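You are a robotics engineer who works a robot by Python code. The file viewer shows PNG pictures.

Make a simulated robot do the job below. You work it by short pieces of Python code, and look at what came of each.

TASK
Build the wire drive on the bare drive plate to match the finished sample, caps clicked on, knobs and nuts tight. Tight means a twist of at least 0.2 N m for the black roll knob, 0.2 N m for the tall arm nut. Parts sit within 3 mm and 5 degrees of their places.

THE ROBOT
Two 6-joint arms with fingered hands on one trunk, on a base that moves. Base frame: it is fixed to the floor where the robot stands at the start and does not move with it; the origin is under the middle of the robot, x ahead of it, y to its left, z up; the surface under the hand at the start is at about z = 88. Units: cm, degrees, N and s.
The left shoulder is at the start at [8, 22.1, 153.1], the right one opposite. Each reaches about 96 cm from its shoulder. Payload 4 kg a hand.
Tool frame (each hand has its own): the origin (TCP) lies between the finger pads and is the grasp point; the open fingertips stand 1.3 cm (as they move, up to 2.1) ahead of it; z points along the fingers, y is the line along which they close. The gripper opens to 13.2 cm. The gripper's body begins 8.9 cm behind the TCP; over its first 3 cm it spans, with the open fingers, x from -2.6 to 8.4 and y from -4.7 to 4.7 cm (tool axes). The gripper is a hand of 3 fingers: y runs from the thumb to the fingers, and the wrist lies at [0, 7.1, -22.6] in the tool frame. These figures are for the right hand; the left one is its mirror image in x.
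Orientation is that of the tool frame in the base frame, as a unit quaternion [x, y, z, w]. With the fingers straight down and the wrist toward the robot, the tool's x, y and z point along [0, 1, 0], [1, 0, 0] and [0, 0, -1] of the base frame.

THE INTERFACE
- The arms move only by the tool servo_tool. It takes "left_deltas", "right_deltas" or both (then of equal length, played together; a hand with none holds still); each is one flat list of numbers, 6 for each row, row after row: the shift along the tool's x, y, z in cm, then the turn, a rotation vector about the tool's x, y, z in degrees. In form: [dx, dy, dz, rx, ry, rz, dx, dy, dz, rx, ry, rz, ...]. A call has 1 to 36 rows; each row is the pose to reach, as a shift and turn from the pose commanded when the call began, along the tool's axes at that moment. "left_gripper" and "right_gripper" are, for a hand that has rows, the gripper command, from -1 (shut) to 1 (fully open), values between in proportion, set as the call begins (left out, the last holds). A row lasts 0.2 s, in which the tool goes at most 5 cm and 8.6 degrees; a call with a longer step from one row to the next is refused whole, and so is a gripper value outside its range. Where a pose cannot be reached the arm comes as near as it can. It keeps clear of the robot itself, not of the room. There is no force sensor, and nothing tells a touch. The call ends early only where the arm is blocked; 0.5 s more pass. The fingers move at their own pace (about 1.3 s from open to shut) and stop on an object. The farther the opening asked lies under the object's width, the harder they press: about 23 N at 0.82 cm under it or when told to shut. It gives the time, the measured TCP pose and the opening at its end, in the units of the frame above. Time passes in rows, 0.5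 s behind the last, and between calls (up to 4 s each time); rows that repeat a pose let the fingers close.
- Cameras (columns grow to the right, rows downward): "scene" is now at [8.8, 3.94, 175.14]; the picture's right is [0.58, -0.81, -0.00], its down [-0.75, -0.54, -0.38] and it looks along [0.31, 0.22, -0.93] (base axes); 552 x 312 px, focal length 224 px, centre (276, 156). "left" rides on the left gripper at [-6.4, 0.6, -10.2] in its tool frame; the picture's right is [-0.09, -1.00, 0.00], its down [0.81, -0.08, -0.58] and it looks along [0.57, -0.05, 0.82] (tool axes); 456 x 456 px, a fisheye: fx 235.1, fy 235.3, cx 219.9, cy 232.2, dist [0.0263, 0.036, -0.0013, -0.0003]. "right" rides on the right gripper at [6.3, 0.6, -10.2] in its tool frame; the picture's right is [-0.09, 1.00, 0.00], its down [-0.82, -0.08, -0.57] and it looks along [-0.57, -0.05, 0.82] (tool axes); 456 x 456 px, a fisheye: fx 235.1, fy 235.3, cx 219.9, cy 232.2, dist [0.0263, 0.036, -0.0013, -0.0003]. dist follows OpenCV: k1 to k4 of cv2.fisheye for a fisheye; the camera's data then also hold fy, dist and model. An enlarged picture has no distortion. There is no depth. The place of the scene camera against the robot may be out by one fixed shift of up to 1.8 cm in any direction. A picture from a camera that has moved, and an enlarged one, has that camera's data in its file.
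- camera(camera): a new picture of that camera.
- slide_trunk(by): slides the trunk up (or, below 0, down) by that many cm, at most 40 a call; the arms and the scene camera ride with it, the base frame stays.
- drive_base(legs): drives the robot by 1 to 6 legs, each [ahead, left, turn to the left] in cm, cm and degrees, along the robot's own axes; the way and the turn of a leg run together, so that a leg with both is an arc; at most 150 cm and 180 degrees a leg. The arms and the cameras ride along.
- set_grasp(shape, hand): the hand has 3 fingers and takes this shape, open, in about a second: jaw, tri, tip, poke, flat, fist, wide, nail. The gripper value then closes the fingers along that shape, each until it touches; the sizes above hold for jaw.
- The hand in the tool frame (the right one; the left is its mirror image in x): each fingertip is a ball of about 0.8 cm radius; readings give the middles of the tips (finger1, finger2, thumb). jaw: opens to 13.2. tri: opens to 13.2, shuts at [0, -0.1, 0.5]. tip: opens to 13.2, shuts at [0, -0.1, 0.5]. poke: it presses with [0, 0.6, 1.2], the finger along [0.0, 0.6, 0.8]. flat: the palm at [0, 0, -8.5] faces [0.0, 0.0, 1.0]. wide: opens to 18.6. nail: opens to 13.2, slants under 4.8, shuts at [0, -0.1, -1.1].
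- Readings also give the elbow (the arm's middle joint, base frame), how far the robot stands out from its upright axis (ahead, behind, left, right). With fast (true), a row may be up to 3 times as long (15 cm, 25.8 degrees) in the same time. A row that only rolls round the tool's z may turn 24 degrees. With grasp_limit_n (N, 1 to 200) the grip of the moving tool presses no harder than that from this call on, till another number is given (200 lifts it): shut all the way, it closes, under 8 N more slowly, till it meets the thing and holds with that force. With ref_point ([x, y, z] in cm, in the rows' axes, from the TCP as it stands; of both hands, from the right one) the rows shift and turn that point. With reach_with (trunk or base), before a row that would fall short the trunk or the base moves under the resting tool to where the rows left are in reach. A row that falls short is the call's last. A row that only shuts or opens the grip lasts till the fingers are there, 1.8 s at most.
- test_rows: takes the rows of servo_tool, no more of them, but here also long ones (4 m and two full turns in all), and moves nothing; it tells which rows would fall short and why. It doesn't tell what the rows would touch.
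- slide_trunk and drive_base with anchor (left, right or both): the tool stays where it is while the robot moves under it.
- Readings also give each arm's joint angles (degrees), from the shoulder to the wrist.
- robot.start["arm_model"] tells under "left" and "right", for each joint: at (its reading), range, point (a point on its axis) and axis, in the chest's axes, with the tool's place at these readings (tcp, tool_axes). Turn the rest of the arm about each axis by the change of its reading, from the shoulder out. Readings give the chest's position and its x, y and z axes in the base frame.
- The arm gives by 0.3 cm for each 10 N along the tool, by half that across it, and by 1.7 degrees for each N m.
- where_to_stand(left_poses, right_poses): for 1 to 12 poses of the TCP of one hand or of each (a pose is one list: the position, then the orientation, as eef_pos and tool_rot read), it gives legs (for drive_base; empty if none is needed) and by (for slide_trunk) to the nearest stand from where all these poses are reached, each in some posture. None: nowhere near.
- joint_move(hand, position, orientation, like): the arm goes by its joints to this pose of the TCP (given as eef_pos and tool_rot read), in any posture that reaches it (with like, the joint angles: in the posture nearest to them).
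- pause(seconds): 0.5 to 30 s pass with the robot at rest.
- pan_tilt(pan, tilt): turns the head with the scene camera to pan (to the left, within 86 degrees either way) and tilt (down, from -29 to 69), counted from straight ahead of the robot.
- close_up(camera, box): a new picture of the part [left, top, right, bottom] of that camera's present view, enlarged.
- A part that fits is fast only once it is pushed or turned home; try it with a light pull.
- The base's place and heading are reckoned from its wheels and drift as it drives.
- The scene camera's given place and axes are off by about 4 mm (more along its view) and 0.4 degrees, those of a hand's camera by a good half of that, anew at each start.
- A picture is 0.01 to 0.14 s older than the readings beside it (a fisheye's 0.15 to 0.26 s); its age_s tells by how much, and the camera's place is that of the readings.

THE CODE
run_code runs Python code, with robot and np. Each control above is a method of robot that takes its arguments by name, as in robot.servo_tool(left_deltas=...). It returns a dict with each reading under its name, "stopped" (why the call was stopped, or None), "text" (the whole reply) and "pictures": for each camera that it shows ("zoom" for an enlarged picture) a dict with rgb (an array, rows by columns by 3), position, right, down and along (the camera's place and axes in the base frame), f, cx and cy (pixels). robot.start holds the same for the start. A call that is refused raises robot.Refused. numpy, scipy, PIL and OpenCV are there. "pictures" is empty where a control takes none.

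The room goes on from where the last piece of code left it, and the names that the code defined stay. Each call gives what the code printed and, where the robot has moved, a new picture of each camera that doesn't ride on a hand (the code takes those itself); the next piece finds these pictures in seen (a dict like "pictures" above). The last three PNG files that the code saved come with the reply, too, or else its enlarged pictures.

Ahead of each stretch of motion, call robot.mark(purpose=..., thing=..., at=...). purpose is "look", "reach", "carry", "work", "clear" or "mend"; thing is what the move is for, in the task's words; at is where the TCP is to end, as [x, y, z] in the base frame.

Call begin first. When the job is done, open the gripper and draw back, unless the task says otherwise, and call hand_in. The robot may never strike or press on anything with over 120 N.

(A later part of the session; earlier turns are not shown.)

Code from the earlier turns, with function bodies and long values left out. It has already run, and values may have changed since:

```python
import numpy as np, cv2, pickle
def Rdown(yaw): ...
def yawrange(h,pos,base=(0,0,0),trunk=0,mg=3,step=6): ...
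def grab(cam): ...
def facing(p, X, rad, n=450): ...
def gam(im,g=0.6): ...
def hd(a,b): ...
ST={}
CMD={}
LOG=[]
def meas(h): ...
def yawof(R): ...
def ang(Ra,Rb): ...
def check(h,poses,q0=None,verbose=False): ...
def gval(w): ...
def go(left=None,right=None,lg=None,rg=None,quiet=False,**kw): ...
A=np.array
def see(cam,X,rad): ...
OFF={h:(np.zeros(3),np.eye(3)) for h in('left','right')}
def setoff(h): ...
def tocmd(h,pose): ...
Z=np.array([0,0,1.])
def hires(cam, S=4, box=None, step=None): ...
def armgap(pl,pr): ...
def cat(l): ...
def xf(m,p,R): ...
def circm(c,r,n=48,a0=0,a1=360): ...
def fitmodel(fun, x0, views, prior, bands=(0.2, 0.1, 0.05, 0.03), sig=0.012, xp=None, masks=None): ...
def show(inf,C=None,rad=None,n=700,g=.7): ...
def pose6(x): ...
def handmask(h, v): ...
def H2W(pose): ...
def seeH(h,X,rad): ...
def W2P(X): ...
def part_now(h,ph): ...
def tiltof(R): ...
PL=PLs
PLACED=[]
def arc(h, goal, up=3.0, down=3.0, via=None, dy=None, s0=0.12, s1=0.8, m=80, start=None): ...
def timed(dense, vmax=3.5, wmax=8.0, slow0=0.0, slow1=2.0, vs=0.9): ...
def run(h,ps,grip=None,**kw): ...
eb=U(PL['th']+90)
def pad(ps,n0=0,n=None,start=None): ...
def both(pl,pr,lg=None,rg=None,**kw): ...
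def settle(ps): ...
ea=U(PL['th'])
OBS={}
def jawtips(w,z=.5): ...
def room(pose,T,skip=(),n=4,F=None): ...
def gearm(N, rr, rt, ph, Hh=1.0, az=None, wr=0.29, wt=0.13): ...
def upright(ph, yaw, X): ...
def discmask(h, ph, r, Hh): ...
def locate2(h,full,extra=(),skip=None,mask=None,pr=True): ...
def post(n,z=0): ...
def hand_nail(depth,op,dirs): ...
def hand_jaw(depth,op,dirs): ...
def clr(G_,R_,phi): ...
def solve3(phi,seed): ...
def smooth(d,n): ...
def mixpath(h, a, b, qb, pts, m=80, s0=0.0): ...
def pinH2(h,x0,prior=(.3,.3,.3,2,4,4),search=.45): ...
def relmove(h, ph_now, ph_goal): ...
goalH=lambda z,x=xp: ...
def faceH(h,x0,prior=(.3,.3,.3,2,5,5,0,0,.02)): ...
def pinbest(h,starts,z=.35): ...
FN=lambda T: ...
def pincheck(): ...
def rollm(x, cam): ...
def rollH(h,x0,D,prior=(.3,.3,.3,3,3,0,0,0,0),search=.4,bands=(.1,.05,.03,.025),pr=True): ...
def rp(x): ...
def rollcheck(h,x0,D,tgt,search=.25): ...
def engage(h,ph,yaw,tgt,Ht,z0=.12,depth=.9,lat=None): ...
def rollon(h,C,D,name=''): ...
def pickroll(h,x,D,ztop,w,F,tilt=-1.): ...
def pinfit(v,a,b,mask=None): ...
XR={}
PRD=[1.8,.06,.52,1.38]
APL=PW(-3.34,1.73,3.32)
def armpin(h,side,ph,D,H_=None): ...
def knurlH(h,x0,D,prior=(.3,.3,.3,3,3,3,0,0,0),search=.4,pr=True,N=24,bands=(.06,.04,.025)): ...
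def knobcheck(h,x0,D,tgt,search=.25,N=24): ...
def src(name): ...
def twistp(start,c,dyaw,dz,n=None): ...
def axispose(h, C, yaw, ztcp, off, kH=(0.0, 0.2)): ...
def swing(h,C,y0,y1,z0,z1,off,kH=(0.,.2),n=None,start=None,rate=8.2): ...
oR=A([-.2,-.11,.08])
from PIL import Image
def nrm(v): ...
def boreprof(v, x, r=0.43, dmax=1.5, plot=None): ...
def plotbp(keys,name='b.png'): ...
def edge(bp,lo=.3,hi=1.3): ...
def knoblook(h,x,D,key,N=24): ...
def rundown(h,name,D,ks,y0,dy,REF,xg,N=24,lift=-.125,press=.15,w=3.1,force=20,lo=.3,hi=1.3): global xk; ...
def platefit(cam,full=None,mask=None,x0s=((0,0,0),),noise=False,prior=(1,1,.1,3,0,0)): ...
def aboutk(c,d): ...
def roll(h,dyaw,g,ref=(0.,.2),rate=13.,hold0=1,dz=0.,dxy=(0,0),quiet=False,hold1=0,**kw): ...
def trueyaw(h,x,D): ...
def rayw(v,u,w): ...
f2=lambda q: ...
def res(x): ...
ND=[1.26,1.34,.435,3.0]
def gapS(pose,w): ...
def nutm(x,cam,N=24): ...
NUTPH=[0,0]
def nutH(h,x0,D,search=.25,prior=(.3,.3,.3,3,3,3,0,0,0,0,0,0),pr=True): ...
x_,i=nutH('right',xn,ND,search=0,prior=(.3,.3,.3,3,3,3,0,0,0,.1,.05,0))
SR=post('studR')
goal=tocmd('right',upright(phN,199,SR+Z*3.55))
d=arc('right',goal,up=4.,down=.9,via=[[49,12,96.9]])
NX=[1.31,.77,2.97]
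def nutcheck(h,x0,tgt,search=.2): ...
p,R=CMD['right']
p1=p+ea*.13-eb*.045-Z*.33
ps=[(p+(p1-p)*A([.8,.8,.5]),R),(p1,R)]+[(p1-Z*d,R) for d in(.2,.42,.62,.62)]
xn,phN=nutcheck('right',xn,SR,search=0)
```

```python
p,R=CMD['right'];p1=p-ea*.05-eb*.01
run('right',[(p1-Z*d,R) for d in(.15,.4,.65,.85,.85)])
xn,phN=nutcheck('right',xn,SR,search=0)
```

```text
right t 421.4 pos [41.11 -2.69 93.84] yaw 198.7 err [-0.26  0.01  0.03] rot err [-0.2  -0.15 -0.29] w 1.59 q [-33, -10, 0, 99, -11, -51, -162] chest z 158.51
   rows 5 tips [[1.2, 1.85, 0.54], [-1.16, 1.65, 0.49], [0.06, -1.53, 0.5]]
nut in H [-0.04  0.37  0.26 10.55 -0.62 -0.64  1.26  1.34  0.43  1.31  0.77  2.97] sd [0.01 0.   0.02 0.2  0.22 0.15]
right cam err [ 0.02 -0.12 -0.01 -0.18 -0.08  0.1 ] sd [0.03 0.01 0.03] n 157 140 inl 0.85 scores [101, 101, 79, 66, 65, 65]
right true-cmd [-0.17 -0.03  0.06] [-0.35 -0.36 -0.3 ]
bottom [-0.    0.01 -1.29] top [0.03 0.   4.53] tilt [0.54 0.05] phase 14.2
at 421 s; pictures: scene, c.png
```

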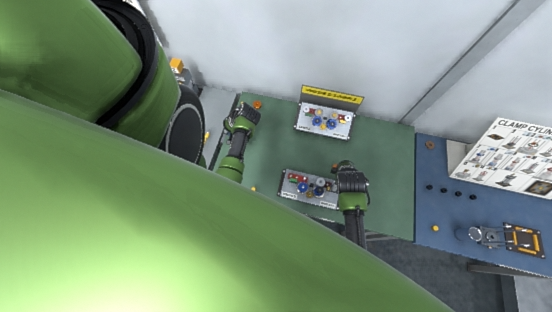

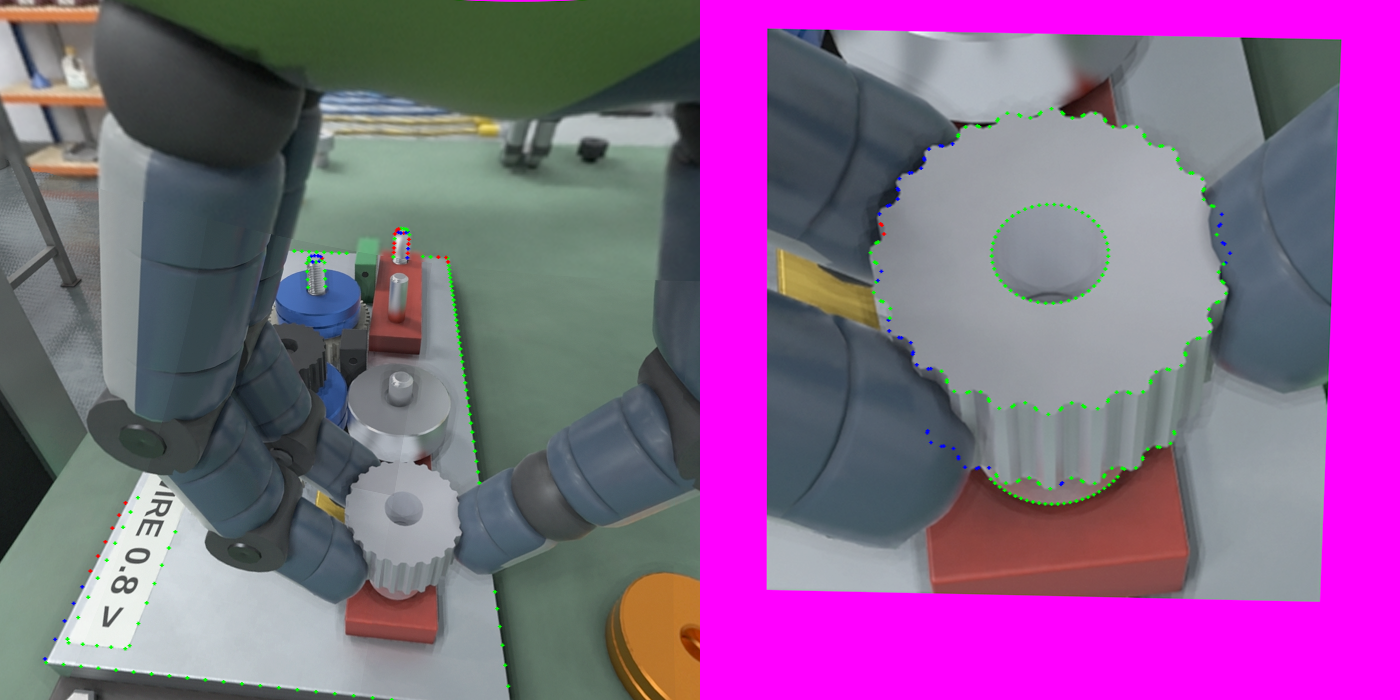

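```python
p,R=CMD['right']
robot.mark(purpose="work",thing="tall arm nut",at=list(map(float,p-Z*.2)))
run('right',[(p-Z*.2,R)]*2)
xn,phN=nutcheck('right',xn,SR,search=0)
print(yawrange('right',CMD['right'][0],trunk=5.3,step=3))
for y in(206,204,202,92,90,88,86): print(y,np.round(check('right',twistp(CMD['right'],SR,y-199,0))[0],1))
```

```text
right t 421.9 pos [41.11 -2.68 93.79] yaw 198.8 err [-0.26  0.02  0.18] rot err [-0.26 -0.24 -0.19] w 1.59 q [-33, -10, 0, 98, -11, -51, -162] chest z 158.52
   rows 2 tips [[1.2, 1.85, 0.54], [-1.16, 1.65, 0.49], [0.06, -1.53, 0.5]]
nut in H [-0.02  0.38  0.29 10.49 -0.51 -0.28  1.26  1.34  0.43  1.31  0.77  2.97] sd [0.01 0.   0.02 0.2  0.22 0.15]
right cam err [-0.   -0.1  -0.08 -0.19 -0.08  0.09] sd [0.03 0.01 0.02] n 157 147 inl 0.78 scores [97, 97, 97, 87, 68, 68]
right true-cmd [-0.19 -0.    0.14] [-0.36 -0.4  -0.31]
bottom [-0.03 -0.02 -1.38] top [-0.02 -0.02  4.44] tilt [ 0.16 -0.01] phase 14.2
[(219, 330), (450, 561)]
206 -1.6
204 1.5
202 4.6
92 4.7
90 3.8
88 2.9
86 2.0
at 422 s; pictures: scene, c.png
```

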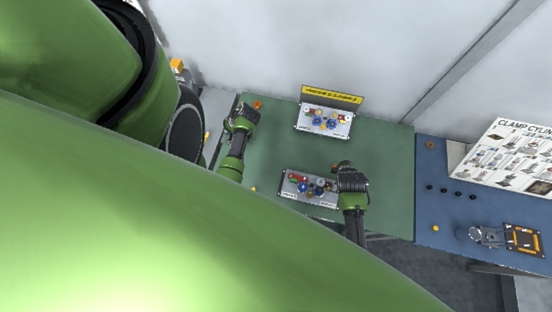

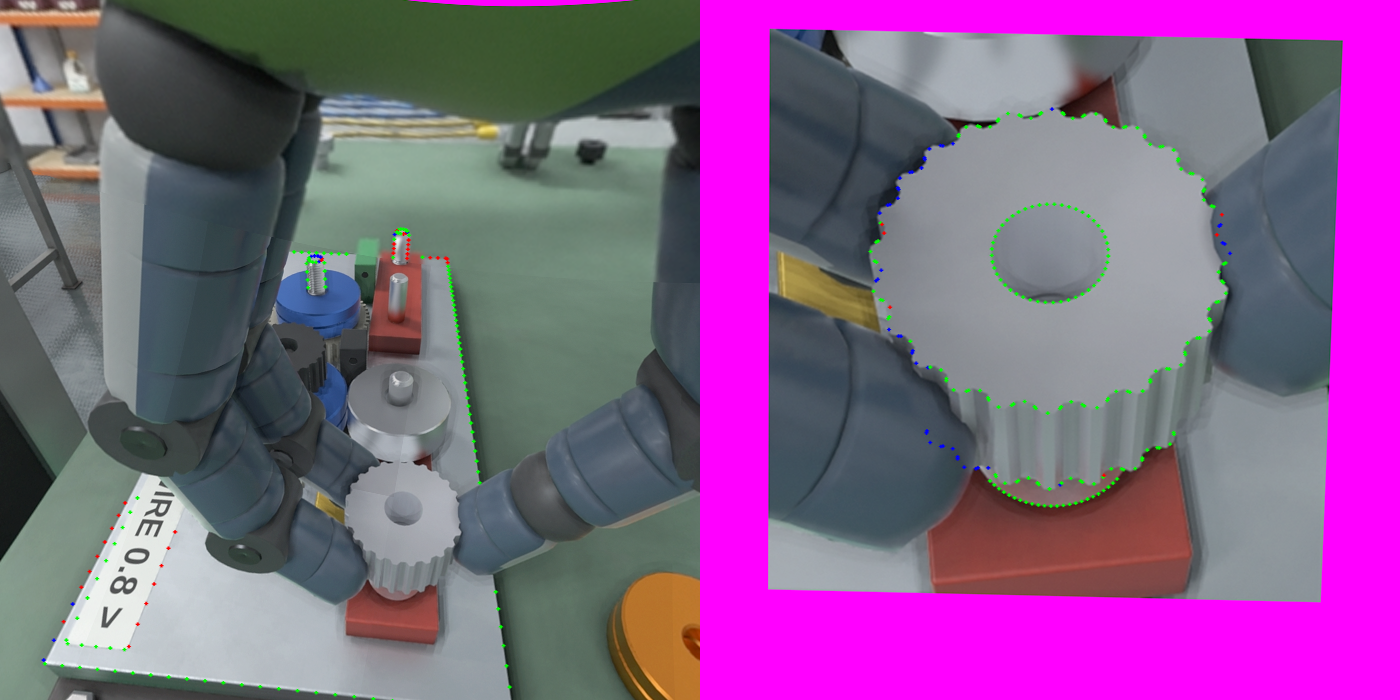

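```python
p,R=H2W(CMD['right']);cN=p+R@phN[0]
ps=twistp(CMD['right'],cN,-108,0,n=15);print(max(ang(a[1],b[1]) for a,b in zip(ps[:-1],ps[1:])),[room((p+oR,R),ST['right_fingertips'],n=1) for p,R in ps[::3]])
run('right',ps+[ps[-1]],grasp_limit_n=14)
xn,phN=nutcheck('right',xn,SR,search=0)
oR=A([-.19,-.04,0.])
ps=swing('right',SR,yawof(CMD['right'][1]),201,93.8,93.8,oR,kH=(0,.26),rate=8.)
print([room((p+oR,R),jawtips(3.1),n=1) for p,R in ps[::2]])
run('right',[CMD['right']]+ps+[ps[-1]],gval(3.1))
xn,phN=nutcheck('right',[0,.26,.3,0,0,0],SR,search=.2)
```

```text
8.426722209871972 [[(0.23, 'brass')], [(0.49, 'brass')], [(0.17, 'brass')], [(0.17, 'brass')], [(0.32, 'brass')]]
right t 425.4 pos [40.85 -3.22 93.65] yaw 90.9 err [-0.2  -0.    0.04] rot err [-0.03  0.1  -0.08] w 1.78 q [-38, 5, 0, 82, -33, -110, -58] chest z 158.5
   rows 16 tips [[1.2, 1.85, 0.54], [-1.16, 1.65, 0.49], [-0.05, -1.47, 0.34]]
nut in H [-0.03  0.36  0.35 11.59 -0.68 -0.01  1.26  1.34  0.43  1.31  0.77  2.97] sd [0.01 0.   0.02 0.19 0.21 0.14]
right cam err [-0.03 -0.16  0.11 -0.03  0.01 -0.  ] sd [0.03 0.04 0.02] n 138 66 inl 0.56 scores [31, 30, 29, 28, 27, 17]
right true-cmd [-0.09 -0.09  0.24] [-0.09  0.16 -0.13]
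bottom [ 0.12  0.05 -1.21] top [0.11 0.04 4.61] tilt [-0.05 -0.18] phase 12.5
[[(0.52, 'brass')], [(0.19, 'brass')], [(0.22, 'brass')], [(0.26, 'brass')], [(0.3, 'brass')], [(0.3, 'brass')], [(0.3, 'brass')]]
right t 429.8 pos [41.01 -2.78 93.76] yaw 201.0 err [-0.28 -0.06 -0.04] rot err [-0.16 -0.03  0.03] w 3.0 q [-32, -10, 0, 99, -10, -50, -165] chest z 158.51
   rows 16 tips [[1.21, 2.33, 0.48], [-1.23, 2.32, 0.46], [-0.01, -2.39, 0.37]]
nut in H [ 0.04  0.27  0.3   7.17 -0.   -0.49  1.26  1.34  0.43  1.31  0.77  2.97] sd [0.01 0.   0.02 0.18 0.21 0.14]
right cam err [ 0.1  -0.14 -0.02 -0.13 -0.02 -0.56] sd [0.03 0.01 0.02] n 169 152 inl 0.76 scores [98, 82, 69, 60, 44, 34]
right true-cmd [-0.17 -0.06 -0.12] [-0.21 -0.06 -0.65]
bottom [-0.03 -0.   -1.44] top [-0.02 -0.    4.38] tilt [0.25 0.11] phase 12.5
at 430 s; pictures: scene, c.png
```

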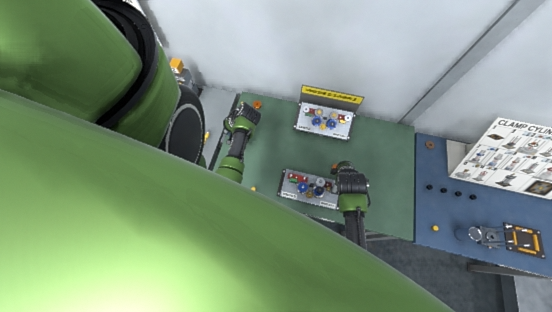

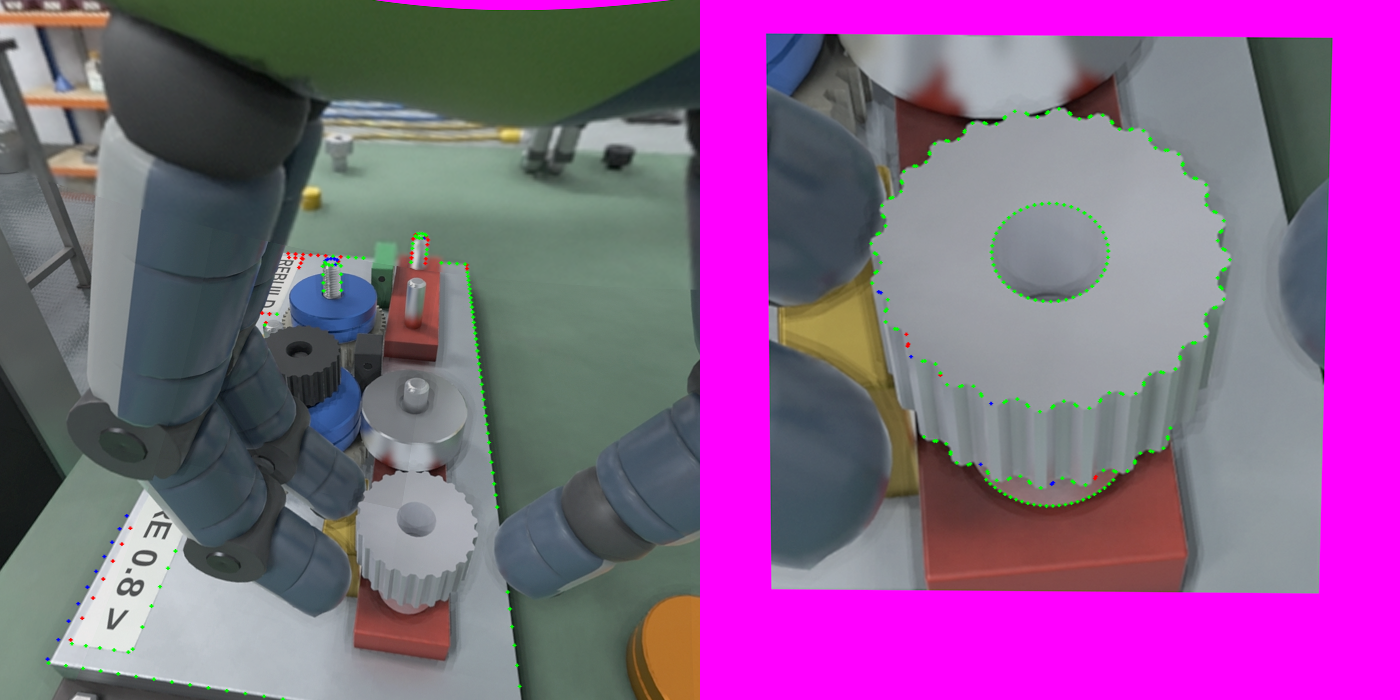

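```python
def nutlook(h,x,key):
    grab(h);x,i=nutH(h,np.r_[x[:3],0,0,0],ND,search=.2,pr=False);p,R=meas(h)
    print(key,'in H',np.round(x[:6],2),'yaw %.1f'%yawof(R),'lag %.2f'%(yawof(R)-yawof(CMD[h][1])),'err',p-CMD[h][0],'top z %.2f'%(p[2]+x[2]-89.6),'w',ST[h+'_width']);return x,i
def nutrun(h,ks,y0,dy,REF,x,force=20,w=3.1):
    for k in ks:
        y=yawof(CMD[h][1])
        if abs(y-y0)>5: roll(h,y0-y,gval(w),REF,rate=17,hold0=1,quiet=True)
        xa,_=nutlook(h,x,'%da'%k)
        roll(h,y0-dy-yawof(CMD[h][1]),-1,REF,rate=14,hold0=1,quiet=True,grasp_limit_n=force)
        x,i=nutlook(h,xa,'%db'%k);dph=(x[3]-xa[3]+7.5)%15-7.5;print('   stroke',k,'phase change %.1f'%dph)
        if not(-3.5<dph<2.5): break
    return x,i
REF=(0.,.28)
robot.mark(purpose="work",thing="tall arm nut",at=list(map(float,CMD['right'][0])))
xn,i=nutrun('right',range(2,7),202,112,REF,xn)
Image.fromarray(show(i,g=.8,rad=2.9)).save('c.png')
```

```text
2a in H [ 0.04  0.27  0.3   7.17 -0.01 -0.49] yaw 201.0 lag 0.03 err [-0.28 -0.06 -0.04] top z 4.46 w 3.0
2b in H [ 0.02  0.24  0.28  7.98 -0.17 -0.31] yaw 90.1 lag 0.11 err [-0.2   0.02 -0.07] top z 4.41 w 1.61
   stroke 2 phase change 0.8
3a in H [ 0.07  0.3   0.13  1.31  0.01 -0.33] yaw 202.2 lag 0.17 err [-0.29 -0.09  0.07] top z 4.40 w 3.1
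3b in H [ 0.04  0.28  0.17  3.01  0.01 -0.03] yaw 89.9 lag -0.11 err [-0.22  0.   -0.07] top z 4.30 w 1.71
   stroke 3 phase change 1.7
4a in H [ 0.06  0.29  0.07 10.67 -0.04 -0.33] yaw 202.2 lag 0.17 err [-0.13 -0.08  0.14] top z 4.41 w 3.22
4b in H [ 0.01  0.26  0.22 13.45  0.1  -0.3 ] yaw 90.1 lag 0.11 err [-0.22 -0.01 -0.09] top z 4.33 w 1.78
   stroke 4 phase change 2.8
at 448 s; pictures: scene, c.png
```

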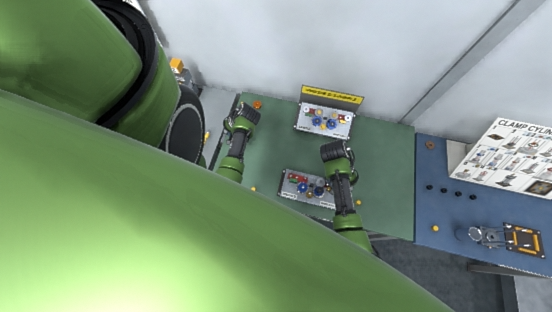

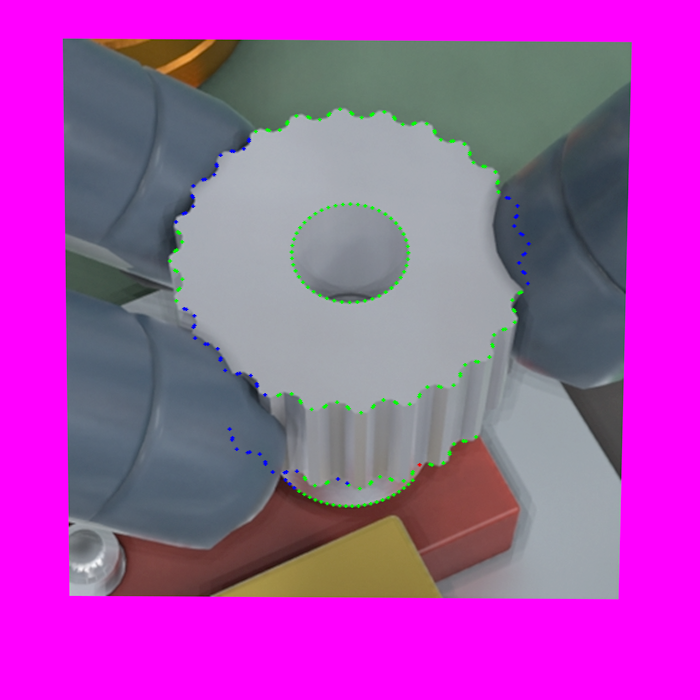

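```python
def nutrun(h,ks,y0,dy,REF,x,force=20,w=3.1,dz=.014):
    for k in ks:
        y=yawof(CMD[h][1])
        if abs(y-y0)>5: roll(h,y0-y,gval(w),REF,rate=17,hold0=0,dz=dz,quiet=True)
        xa,_=nutlook(h,x,'%da'%k)
        roll(h,y0-dy-yawof(CMD[h][1]),-1,REF,rate=14,hold0=1,quiet=True,grasp_limit_n=force)
        x,i=nutlook(h,xa,'%db'%k);dph=(x[3]-xa[3]+7.5)%15-7.5;print('   stroke',k,'phase change %.1f'%dph)
        if not(-3.<dph<4.5): break
    return x,i
xn,i=nutrun('right',range(5,10),202,112,(-.03,.28),xn)
Image.fromarray(show(i,g=.8,rad=2.9)).save('c.png')
```

```text
5a in H [ 0.11  0.32  0.1   7.17 -0.13 -0.36] yaw 202.0 lag 0.02 err [-0.2  -0.03  0.15] top z 4.44 w 3.18
5b in H [ 0.1   0.29  0.16 10.17  0.21  0.09] yaw 90.0 lag -0.00 err [-0.31 -0.16 -0.08] top z 4.27 w 1.71
   stroke 5 phase change 3.0
6a in H [ 0.08  0.31  0.07  3.42  0.14 -0.39] yaw 202.2 lag 0.17 err [-0.17  0.04  0.09] top z 4.33 w 3.17
6b in H [ 0.1   0.25  0.16  7.28  0.31 -0.11] yaw 90.0 lag -0.00 err [-0.35 -0.22  0.04] top z 4.37 w 1.91
   stroke 6 phase change 3.9
7a in H [ 0.08  0.36  0.1   0.99  0.02 -0.32] yaw 202.0 lag 0.02 err [-0.15  0.04  0.  ] top z 4.26 w 3.17
7b in H [ 0.08  0.29  0.13  4.37  0.45 -0.12] yaw 90.0 lag -0.00 err [-0.34 -0.08 -0.04] top z 4.25 w 1.69
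   stroke 7 phase change 3.4
8a in H [ 0.08  0.31  0.05 12.29  0.3  -0.64] yaw 202.0 lag 0.02 err [-0.29 -0.08  0.25] top z 4.44 w 3.13
8b in H [0.05 0.26 0.11 0.65 0.31 0.12] yaw 90.1 lag 0.11 err [-0.19 -0.04 -0.01] top z 4.24 w 1.86
   stroke 8 phase change 3.4
9a in H [ 0.13  0.34  0.02  8.92  0.01 -0.46] yaw 202.0 lag 0.02 err [-0.28 -0.08 -0.  ] top z 4.15 w 2.95
9b in H [ 0.13  0.29  0.1  12.58  0.21 -0.07] yaw 89.9 lag -0.11 err [-0.41 -0.07 -0.01] top z 4.22 w 1.7
   stroke 9 phase change 3.7
at 481 s; pictures: scene, c.png
```

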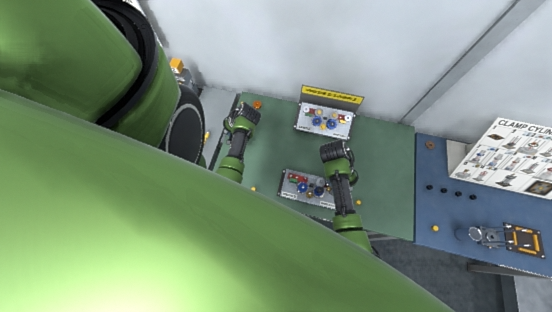

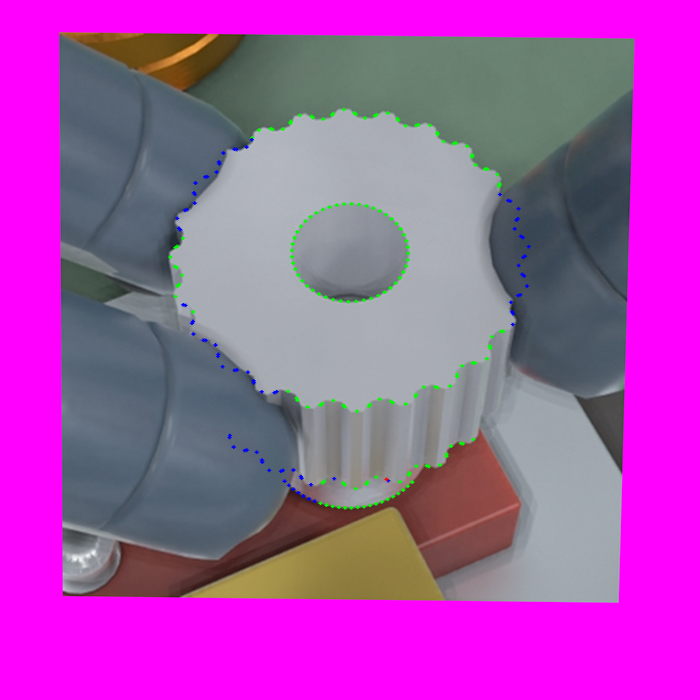

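```python
REF=(-.02,.28)
roll('right',112,gval(3.1),REF,rate=17,hold0=0,dz=.02,dxy=(-.1,.02),quiet=True)
xn,i=nutrun('right',range(10,14),202,112,REF,xn,force=23,dz=.02)
Image.fromarray(show(i,g=.8,rad=2.9)).save('c.png');print(CMD['right'][0][2]-89.6)
```

```text
10a in H [ 0.04  0.34  0.03  6.17 -0.01 -0.41] yaw 202.3 lag 0.27 err [-0.39 -0.07  0.01] top z 4.15 w 3.18
10b in H [ 0.04  0.3   0.08  8.96  0.35 -0.17] yaw 89.9 lag -0.12 err [-0.33 -0.14  0.01] top z 4.20 w 1.88
   stroke 10 phase change 2.8
11a in H [ 0.14  0.4   0.05  2.17  0.03 -0.48] yaw 202.2 lag 0.17 err [-0.36 -0.14 -0.02] top z 4.12 w 3.11
11b in H [ 0.09  0.33  0.09  6.49  0.36 -0.1 ] yaw 90.3 lag 0.34 err [-0.41 -0.18 -0.11] top z 4.07 w 1.74
   stroke 11 phase change 4.3
12a in H [ 0.13  0.39  0.03 14.77 -0.08 -0.46] yaw 201.9 lag -0.14 err [-0.37 -0.15 -0.02] top z 4.08 w 3.11
12b in H [ 0.13  0.34  0.08  3.91  0.19 -0.1 ] yaw 90.0 lag -0.00 err [-0.39 -0.3  -0.09] top z 4.06 w 1.87
   stroke 12 phase change 4.1
13a in H [ 0.12  0.41 -0.03 12.35  0.09 -0.39] yaw 201.9 lag -0.14 err [-0.17 -0.05  0.05] top z 4.07 w 3.02
13b in H [ 0.08  0.36  0.06  0.67  0.32 -0.12] yaw 90.2 lag 0.23 err [-0.48 -0.24 -0.14] top z 3.97 w 1.75
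   stroke 13 phase change 3.3
4.05000000000004
at 507 s; pictures: scene, c.png
```

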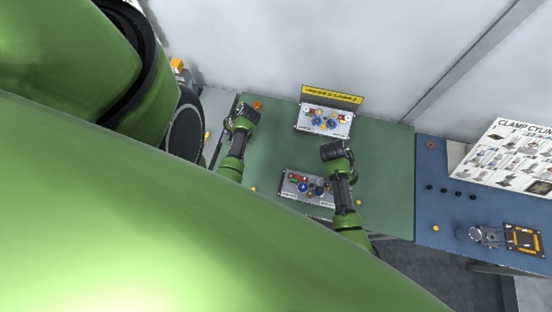

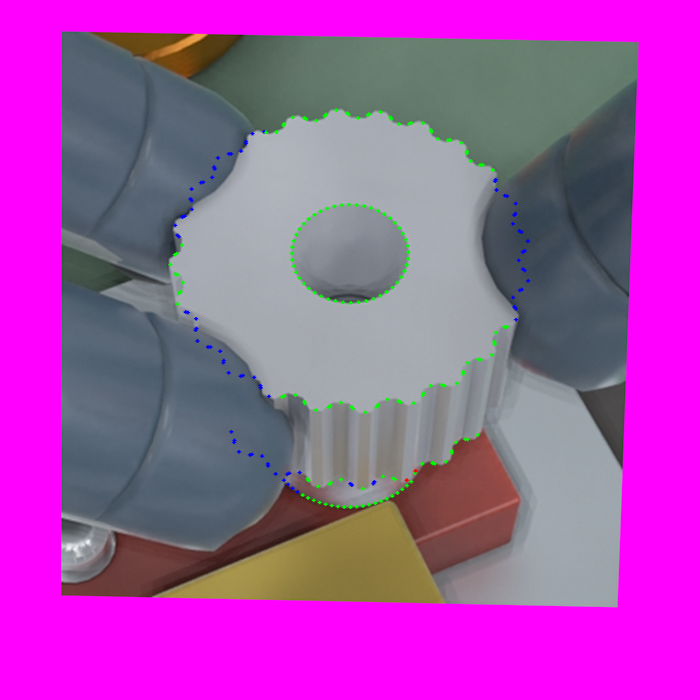

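```python
roll('right',112,gval(3.1),REF,rate=17,hold0=0,dz=-.02,dxy=(-.08,.08),quiet=True,hold1=1)
xa,_=nutlook('right',xn,'14a')
roll('right',-52.5,-1,REF,rate=11,hold0=1,quiet=True,hold1=1,grasp_limit_n=40)
xb,_=nutlook('right',xa,'14b');print('phase change',(xb[3]-xa[3]+7.5)%15-7.5,ST['right_fingertips'])
xn,phN=nutcheck('right',xb,SR,search=0)
```

```text
14a in H [ 0.12  0.44 -0.11  8.84  0.13 -0.41] yaw 202.0 lag 0.02 err [-0.22 -0.17 -0.03] top z 3.93 w 3.13
14b in H [ 0.05  0.4  -0.05 12.96  0.05 -0.51] yaw 149.3 lag -0.17 err [-0.25 -0.26 -0.06] top z 3.96 w 1.89
phase change 4.116023136280207 [[1.18, 1.79, 0.47], [-1.19, 1.83, 0.54], [-0.01, -1.39, 0.23]]
nut in H [ 0.05  0.4  -0.05 12.96  0.05 -0.51  1.26  1.34  0.43  1.31  0.77  2.97] sd [0.01 0.   0.02 0.22 0.25 0.16]
right cam err [ 0.09 -0.11  0.13  0.01 -0.03  0.67] sd [0.03 0.03 0.04] n 193 152 inl 0.88 scores [132, 119, 119, 119, 96, 35]
right true-cmd [-0.23 -0.25  0.22] [-0.01  0.08  0.41]
bottom [ 0.03  0.05 -1.58] top [0.04 0.04 4.24] tilt [ 0.45 -0.14] phase 12.9
at 512 s; pictures: scene, c.png
```

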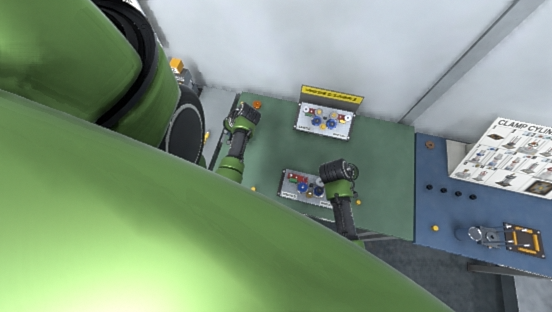

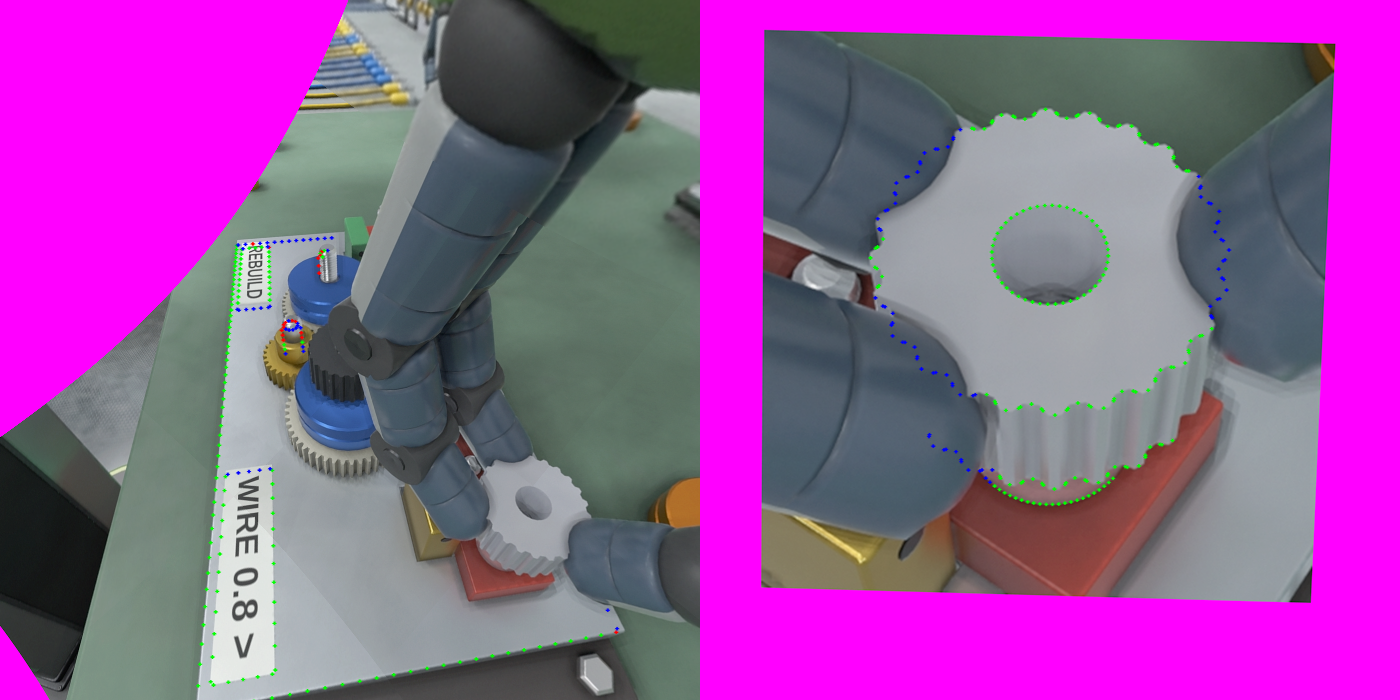

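```python
roll('right',-37.5,-1,REF,rate=9,hold0=0,quiet=True,hold1=1)
xc,i=nutlook('right',xb,'14c');print('phase change',(xc[3]-xb[3]+7.5)%15-7.5,ST['right_fingertips'])
Image.fromarray(show(i,g=.8,rad=2.9)).save('c.png')
```

```text
14c in H [ 0.02  0.4  -0.02  3.13  0.21 -0.38] yaw 112.5 lag 0.49 err [-0.45 -0.27 -0.03] top z 4.02 w 1.84
phase change 5.1695762545951105 [[1.21, 1.66, 0.56], [-1.19, 1.83, 0.54], [-0.01, -1.39, 0.23]]
at 514 s; pictures: scene, c.png
```

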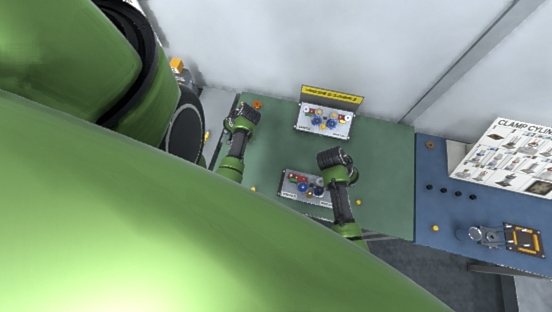

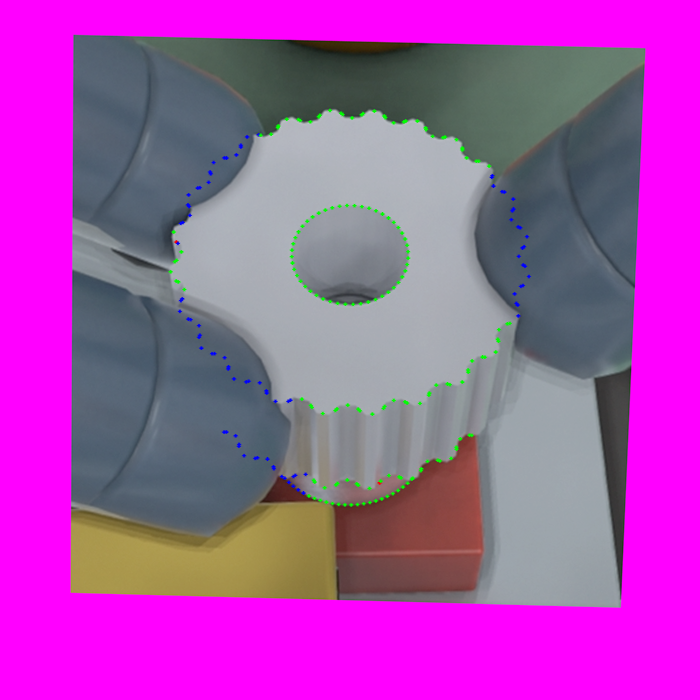

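```python
roll('right',-22.5,-1,REF,rate=8,hold0=0,quiet=True,hold1=2)
xd,i=nutlook('right',xc,'14d');print('phase change',(xd[3]-xc[3]+7.5)%15-7.5,ST['right_fingertips'])
H1=hires('right');y1=yawof(meas('right')[1])
Image.fromarray(np.hstack([cv2.resize(gam(H1,.8),(700,700),interpolation=cv2.INTER_AREA),show(i,g=.8,rad=2.9)])).save('c.png')
```

```text
14d in H [ 0.08  0.35 -0.06 11.27  0.2  -0.37] yaw 89.9 lag 0.39 err [-0.43 -0.27  0.06] top z 4.07 w 1.85
phase change -6.861479657438387 [[1.19, 1.54, 0.37], [-1.19, 1.83, 0.54], [-0.04, -1.59, 0.25]]
at 515 s; pictures: scene, c.png
```

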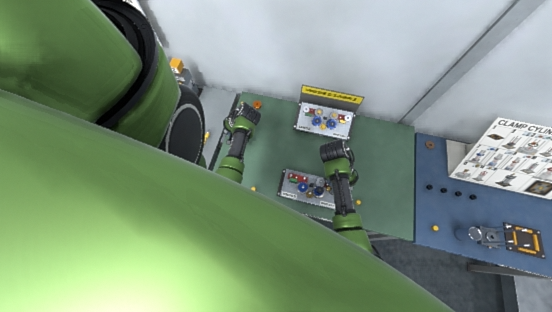

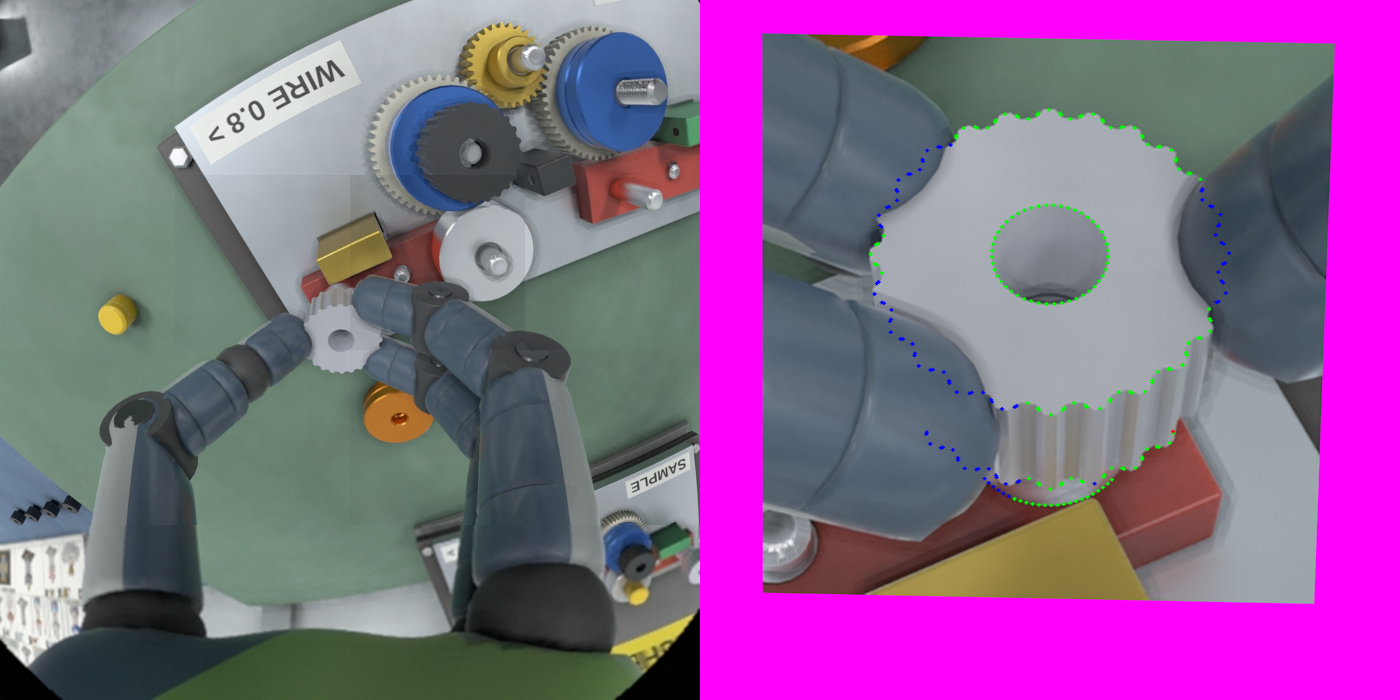

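```python
def pfy(h,H,x,D):
    ph=pose6(x[:6]);xp,i=platefit(h,H,mask=discmask(h,ph,D[1]+.12,D[3]),x0s=[aboutk(CMD[h][0],d)[:2]+(d,) for d in(0,-1,-2)]+[(a,b,-.5) for a,b in((.2,0),(-.2,0),(0,.2),(0,-.2))],prior=(1,1,.2,3,.15,.15))
    return yawof(meas(h)[1])-(xp[3]-PL['th']),i
ya,i1=pfy('right',H1,xd,ND)
robot.mark(purpose="clear",thing="tall arm nut",at=list(map(float,CMD['right'][0])))
go(right=[CMD['right']]*2,rg=gval(3.4))
xe,i=nutlook('right',xd,'14e');H2=hires('right');yb,i2=pfy('right',H2,xe,ND)
print('spring',ya-yb,'N m',(ya-yb)/1.7,'reading',y1-yawof(meas('right')[1]))
Image.fromarray(np.hstack([show(i2,g=.8),show(i,g=.8,rad=2.9)])).save('c.png')
```

```text
right plate [ 35.96   4.88  89.66 290.89   0.04  -0.14] d [ 0.16  0.06  0.06 -0.86] sd [0.01 0.01 0.01 0.05] scores [100, 100, 100, 100, 99, 98, 46]
right t 516.6 pos [40.98 -3.15 93.86] yaw 89.4 err [-0.22 -0.15  0.19] rot err [-0.12 -0.23 -0.07] w 3.38 q [-38, 6, 0, 81, -33, -112, -57] chest z 158.49
14e in H [-0.1   0.17 -0.19 13.1   0.06 -0.26] yaw 89.4 lag -0.07 err [-0.22 -0.15  0.19] top z 4.07 w 3.38
right plate [ 35.74   4.85  89.67 291.91   0.14  -0.16] d [-0.06  0.03  0.07  0.15] sd [0.01 0.01 0.01 0.05] scores [107, 107, 107, 107, 107, 106, 67]
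spring 1.4718357053142341 N m 0.865785709008373 reading 0.4583594192851166
at 517 s; pictures: scene, c.png
```

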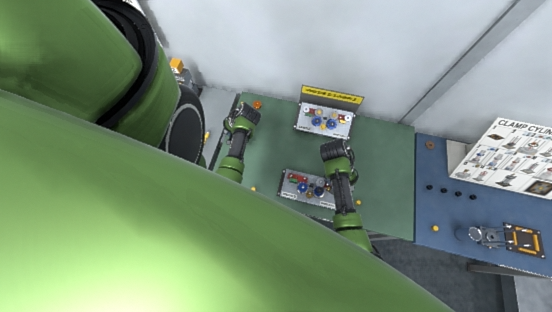

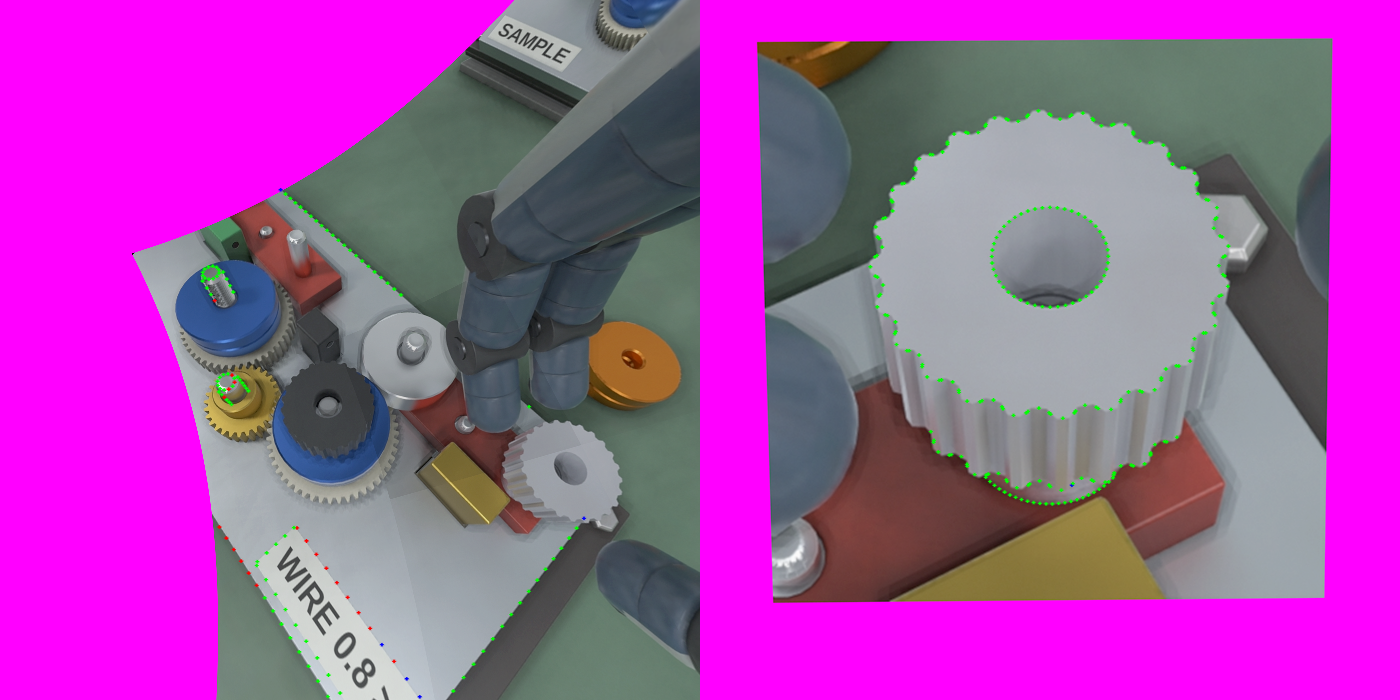

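```python
OBS['nutR']=('c',9.,1.85,1.35,1.,4.03);PLACED.append(((7.6,.45,1.),(10.4,3.25,4.05)))
seen_=set()
for L in LOG:
    for h in('left','right'):
        t=L.get(h+'_fingertips')
        if t is not None and abs(t[0][0])<1.0: seen_.add((h,L['clock'],str(t)))
print(sorted(seen_)[:10]);print([k for k in ST])
v=see('right',A([41.35,-14.45,88.8]),2.5);Image.fromarray(gam(facing(v,A([41.35,-14.45,88.8]),2.5,600),.8)).save('a.png')
print(XR['left'],CMD['left'][0],yawof(CMD['left'][1]),OFF['left'][0],PRD)
print(yawrange('right',[41.35,-14.45,89.5],trunk=5.3),yawrange('left',APL+Z*1.5,trunk=5.3))
```

```text
[]
['stopped', 'clock', 'left_eef_pos', 'left_tool_rot', 'left_width', 'left_shape', 'left_fingertips', 'left_joint angles', 'left_elbow', 'right_eef_pos', 'right_tool_rot', 'right_width', 'right_shape', 'right_fingertips', 'right_joint angles', 'right_elbow', 'trunk travel left (down, up)', 'robot x, y, heading', 'stands out', 'chest position', 'chest axes', 'head pan, tilt', 'arm_model', "left joints allow a turn about the tool's z of", "right joints allow a turn about the tool's z of"]
[-0.04  0.02 -0.15 -0.56  0.66  1.8   0.06  0.52  1.38] [35.11 42.78 89.15] 288.0 [-0.04 -0.    0.09] [1.8, 0.06, 0.52, 1.38]
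[(198, 318), (420, 546)] [(165, 261), (399, 501)]
at 517 s; pictures: a.png
```

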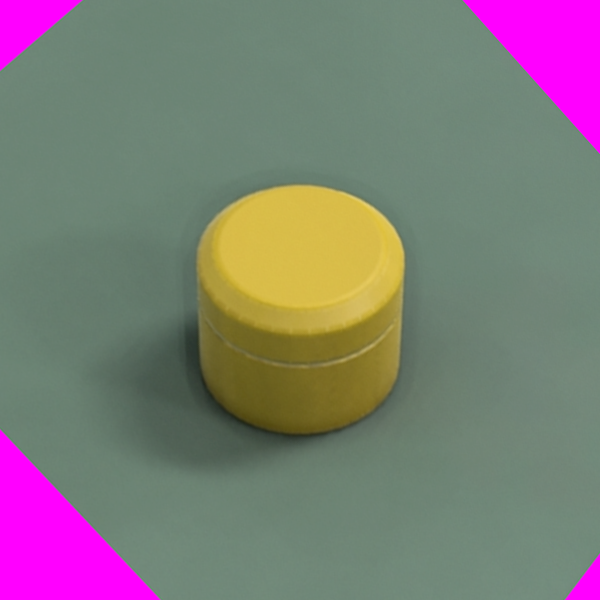

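```python
CC=A([41.35,-14.45,89.4])
gr=(CC+Z*4.2-oR,Rdown(170))
pr_=settle(timed(arc('right',gr,up=3.,down=0,via=[[41.5,-9,96.5]]),vmax=3.,slow0=1.5,slow1=0))
phR=rp(XR['left']);OFF['left']=(A([.03,-.03,.22]),np.eye(3))
gl=tocmd('left',upright(phR,260,APL+Z*(1.38+.55)))
pl_=settle(timed(arc('left',gl,up=4.5,down=.9,via=[[35.5,25,96.2]]),vmax=3.5,slow0=1.,slow1=1.))
print(len(pr_),len(pl_),[room((p+oR,R),jawtips(3.4),n=1) for p,R in pr_[:6]],[room((p+OFF['left'][0],R),ST['left_fingertips'],n=1) for p,R in pl_[-5:]])
n=max(len(pl_),len(pr_));print([armgap(a,b)[0] for a,b in zip(pad(pl_,n=n),pad(pr_,n=n))])
```

```text
15 18 [[(0.45, 'nutR')], [(0.94, 'nutR')], [(1.27, 'nutR')], [(1.32, 'nutR')], [(1.36, 'nutR')], [(1.28, 'nutR')]] [[(1.58, 'apinL')], [(1.42, 'rollL')], [(1.08, 'rollL')], [(1.01, 'rollL')], [(1.01, 'rollL')]]
[np.float64(21.5), np.float64(21.5), np.float64(21.6), np.float64(21.0), np.float64(19.8), np.float64(18.1), np.float64(16.3), np.float64(14.7), np.float64(13.1), np.float64(11.6), np.float64(10.2), np.float64(8.9), np.float64(7.9), np.float64(6.5), np.float64(5.4), np.float64(5.1), np.float64(5.1), np.float64(5.1)]
at 517 s; pictures: none, as the robot has not moved
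```

```python
robot.mark(purpose="carry",thing="pressure roll",at=list(map(float,gl[0]-Z*1.3)))
both(pl_,pr_)
grab('left');xr,phR=rollcheck('left',XR['left'],PRD,APL,search=.2)
pin,ia=armpin('left','L',phR,PRD)
Image.fromarray(show(ia,g=.8)).save('b.png')
```

```text
rows 18 gap 5.1 margins 6 1
left t 521.1 pos [36.1   8.55 94.87] yaw 260.0 err [-0.   -0.07  0.09] rot err [0.05 0.09 0.02] w 2.99 q [-37, -6, 0, 97, -36, -108, -70] chest z 158.5
right t 521.1 pos [ 41.32 -14.5   93.67] yaw 169.6 err [-0.22 -0.09  0.07] rot err [ 0.09  0.07 -0.39] w 3.34 q [-19, -15, 0, 103, -23, -54, -143] chest z 158.5
roll in H [-0.01  0.01 -0.09 -0.3  -0.71  1.8   0.06  0.52  1.38] sd [0.01 0.01 0.02 0.47 0.28] inl 0.97
left cam err [ 0.02 -0.28  0.07  0.14  0.05 -0.02] sd [0.02 0.01 0.01] n 236 235 inl 0.83 scores [188, 188, 127, 111, 111, 100]
left true-cmd [-0.03 -0.11  0.23] [ 0.18  0.03 -0.06]
bottom [ 0.01 -0.14  0.63] tilt [0.16 1.42]
arm [-6.44  1.79  1.01] heading -1.66 pin [-3.33  1.7   1.01] [0.01 0.01 0.03 0.16]
at 521 s; pictures: scene, a.png, b.png
```

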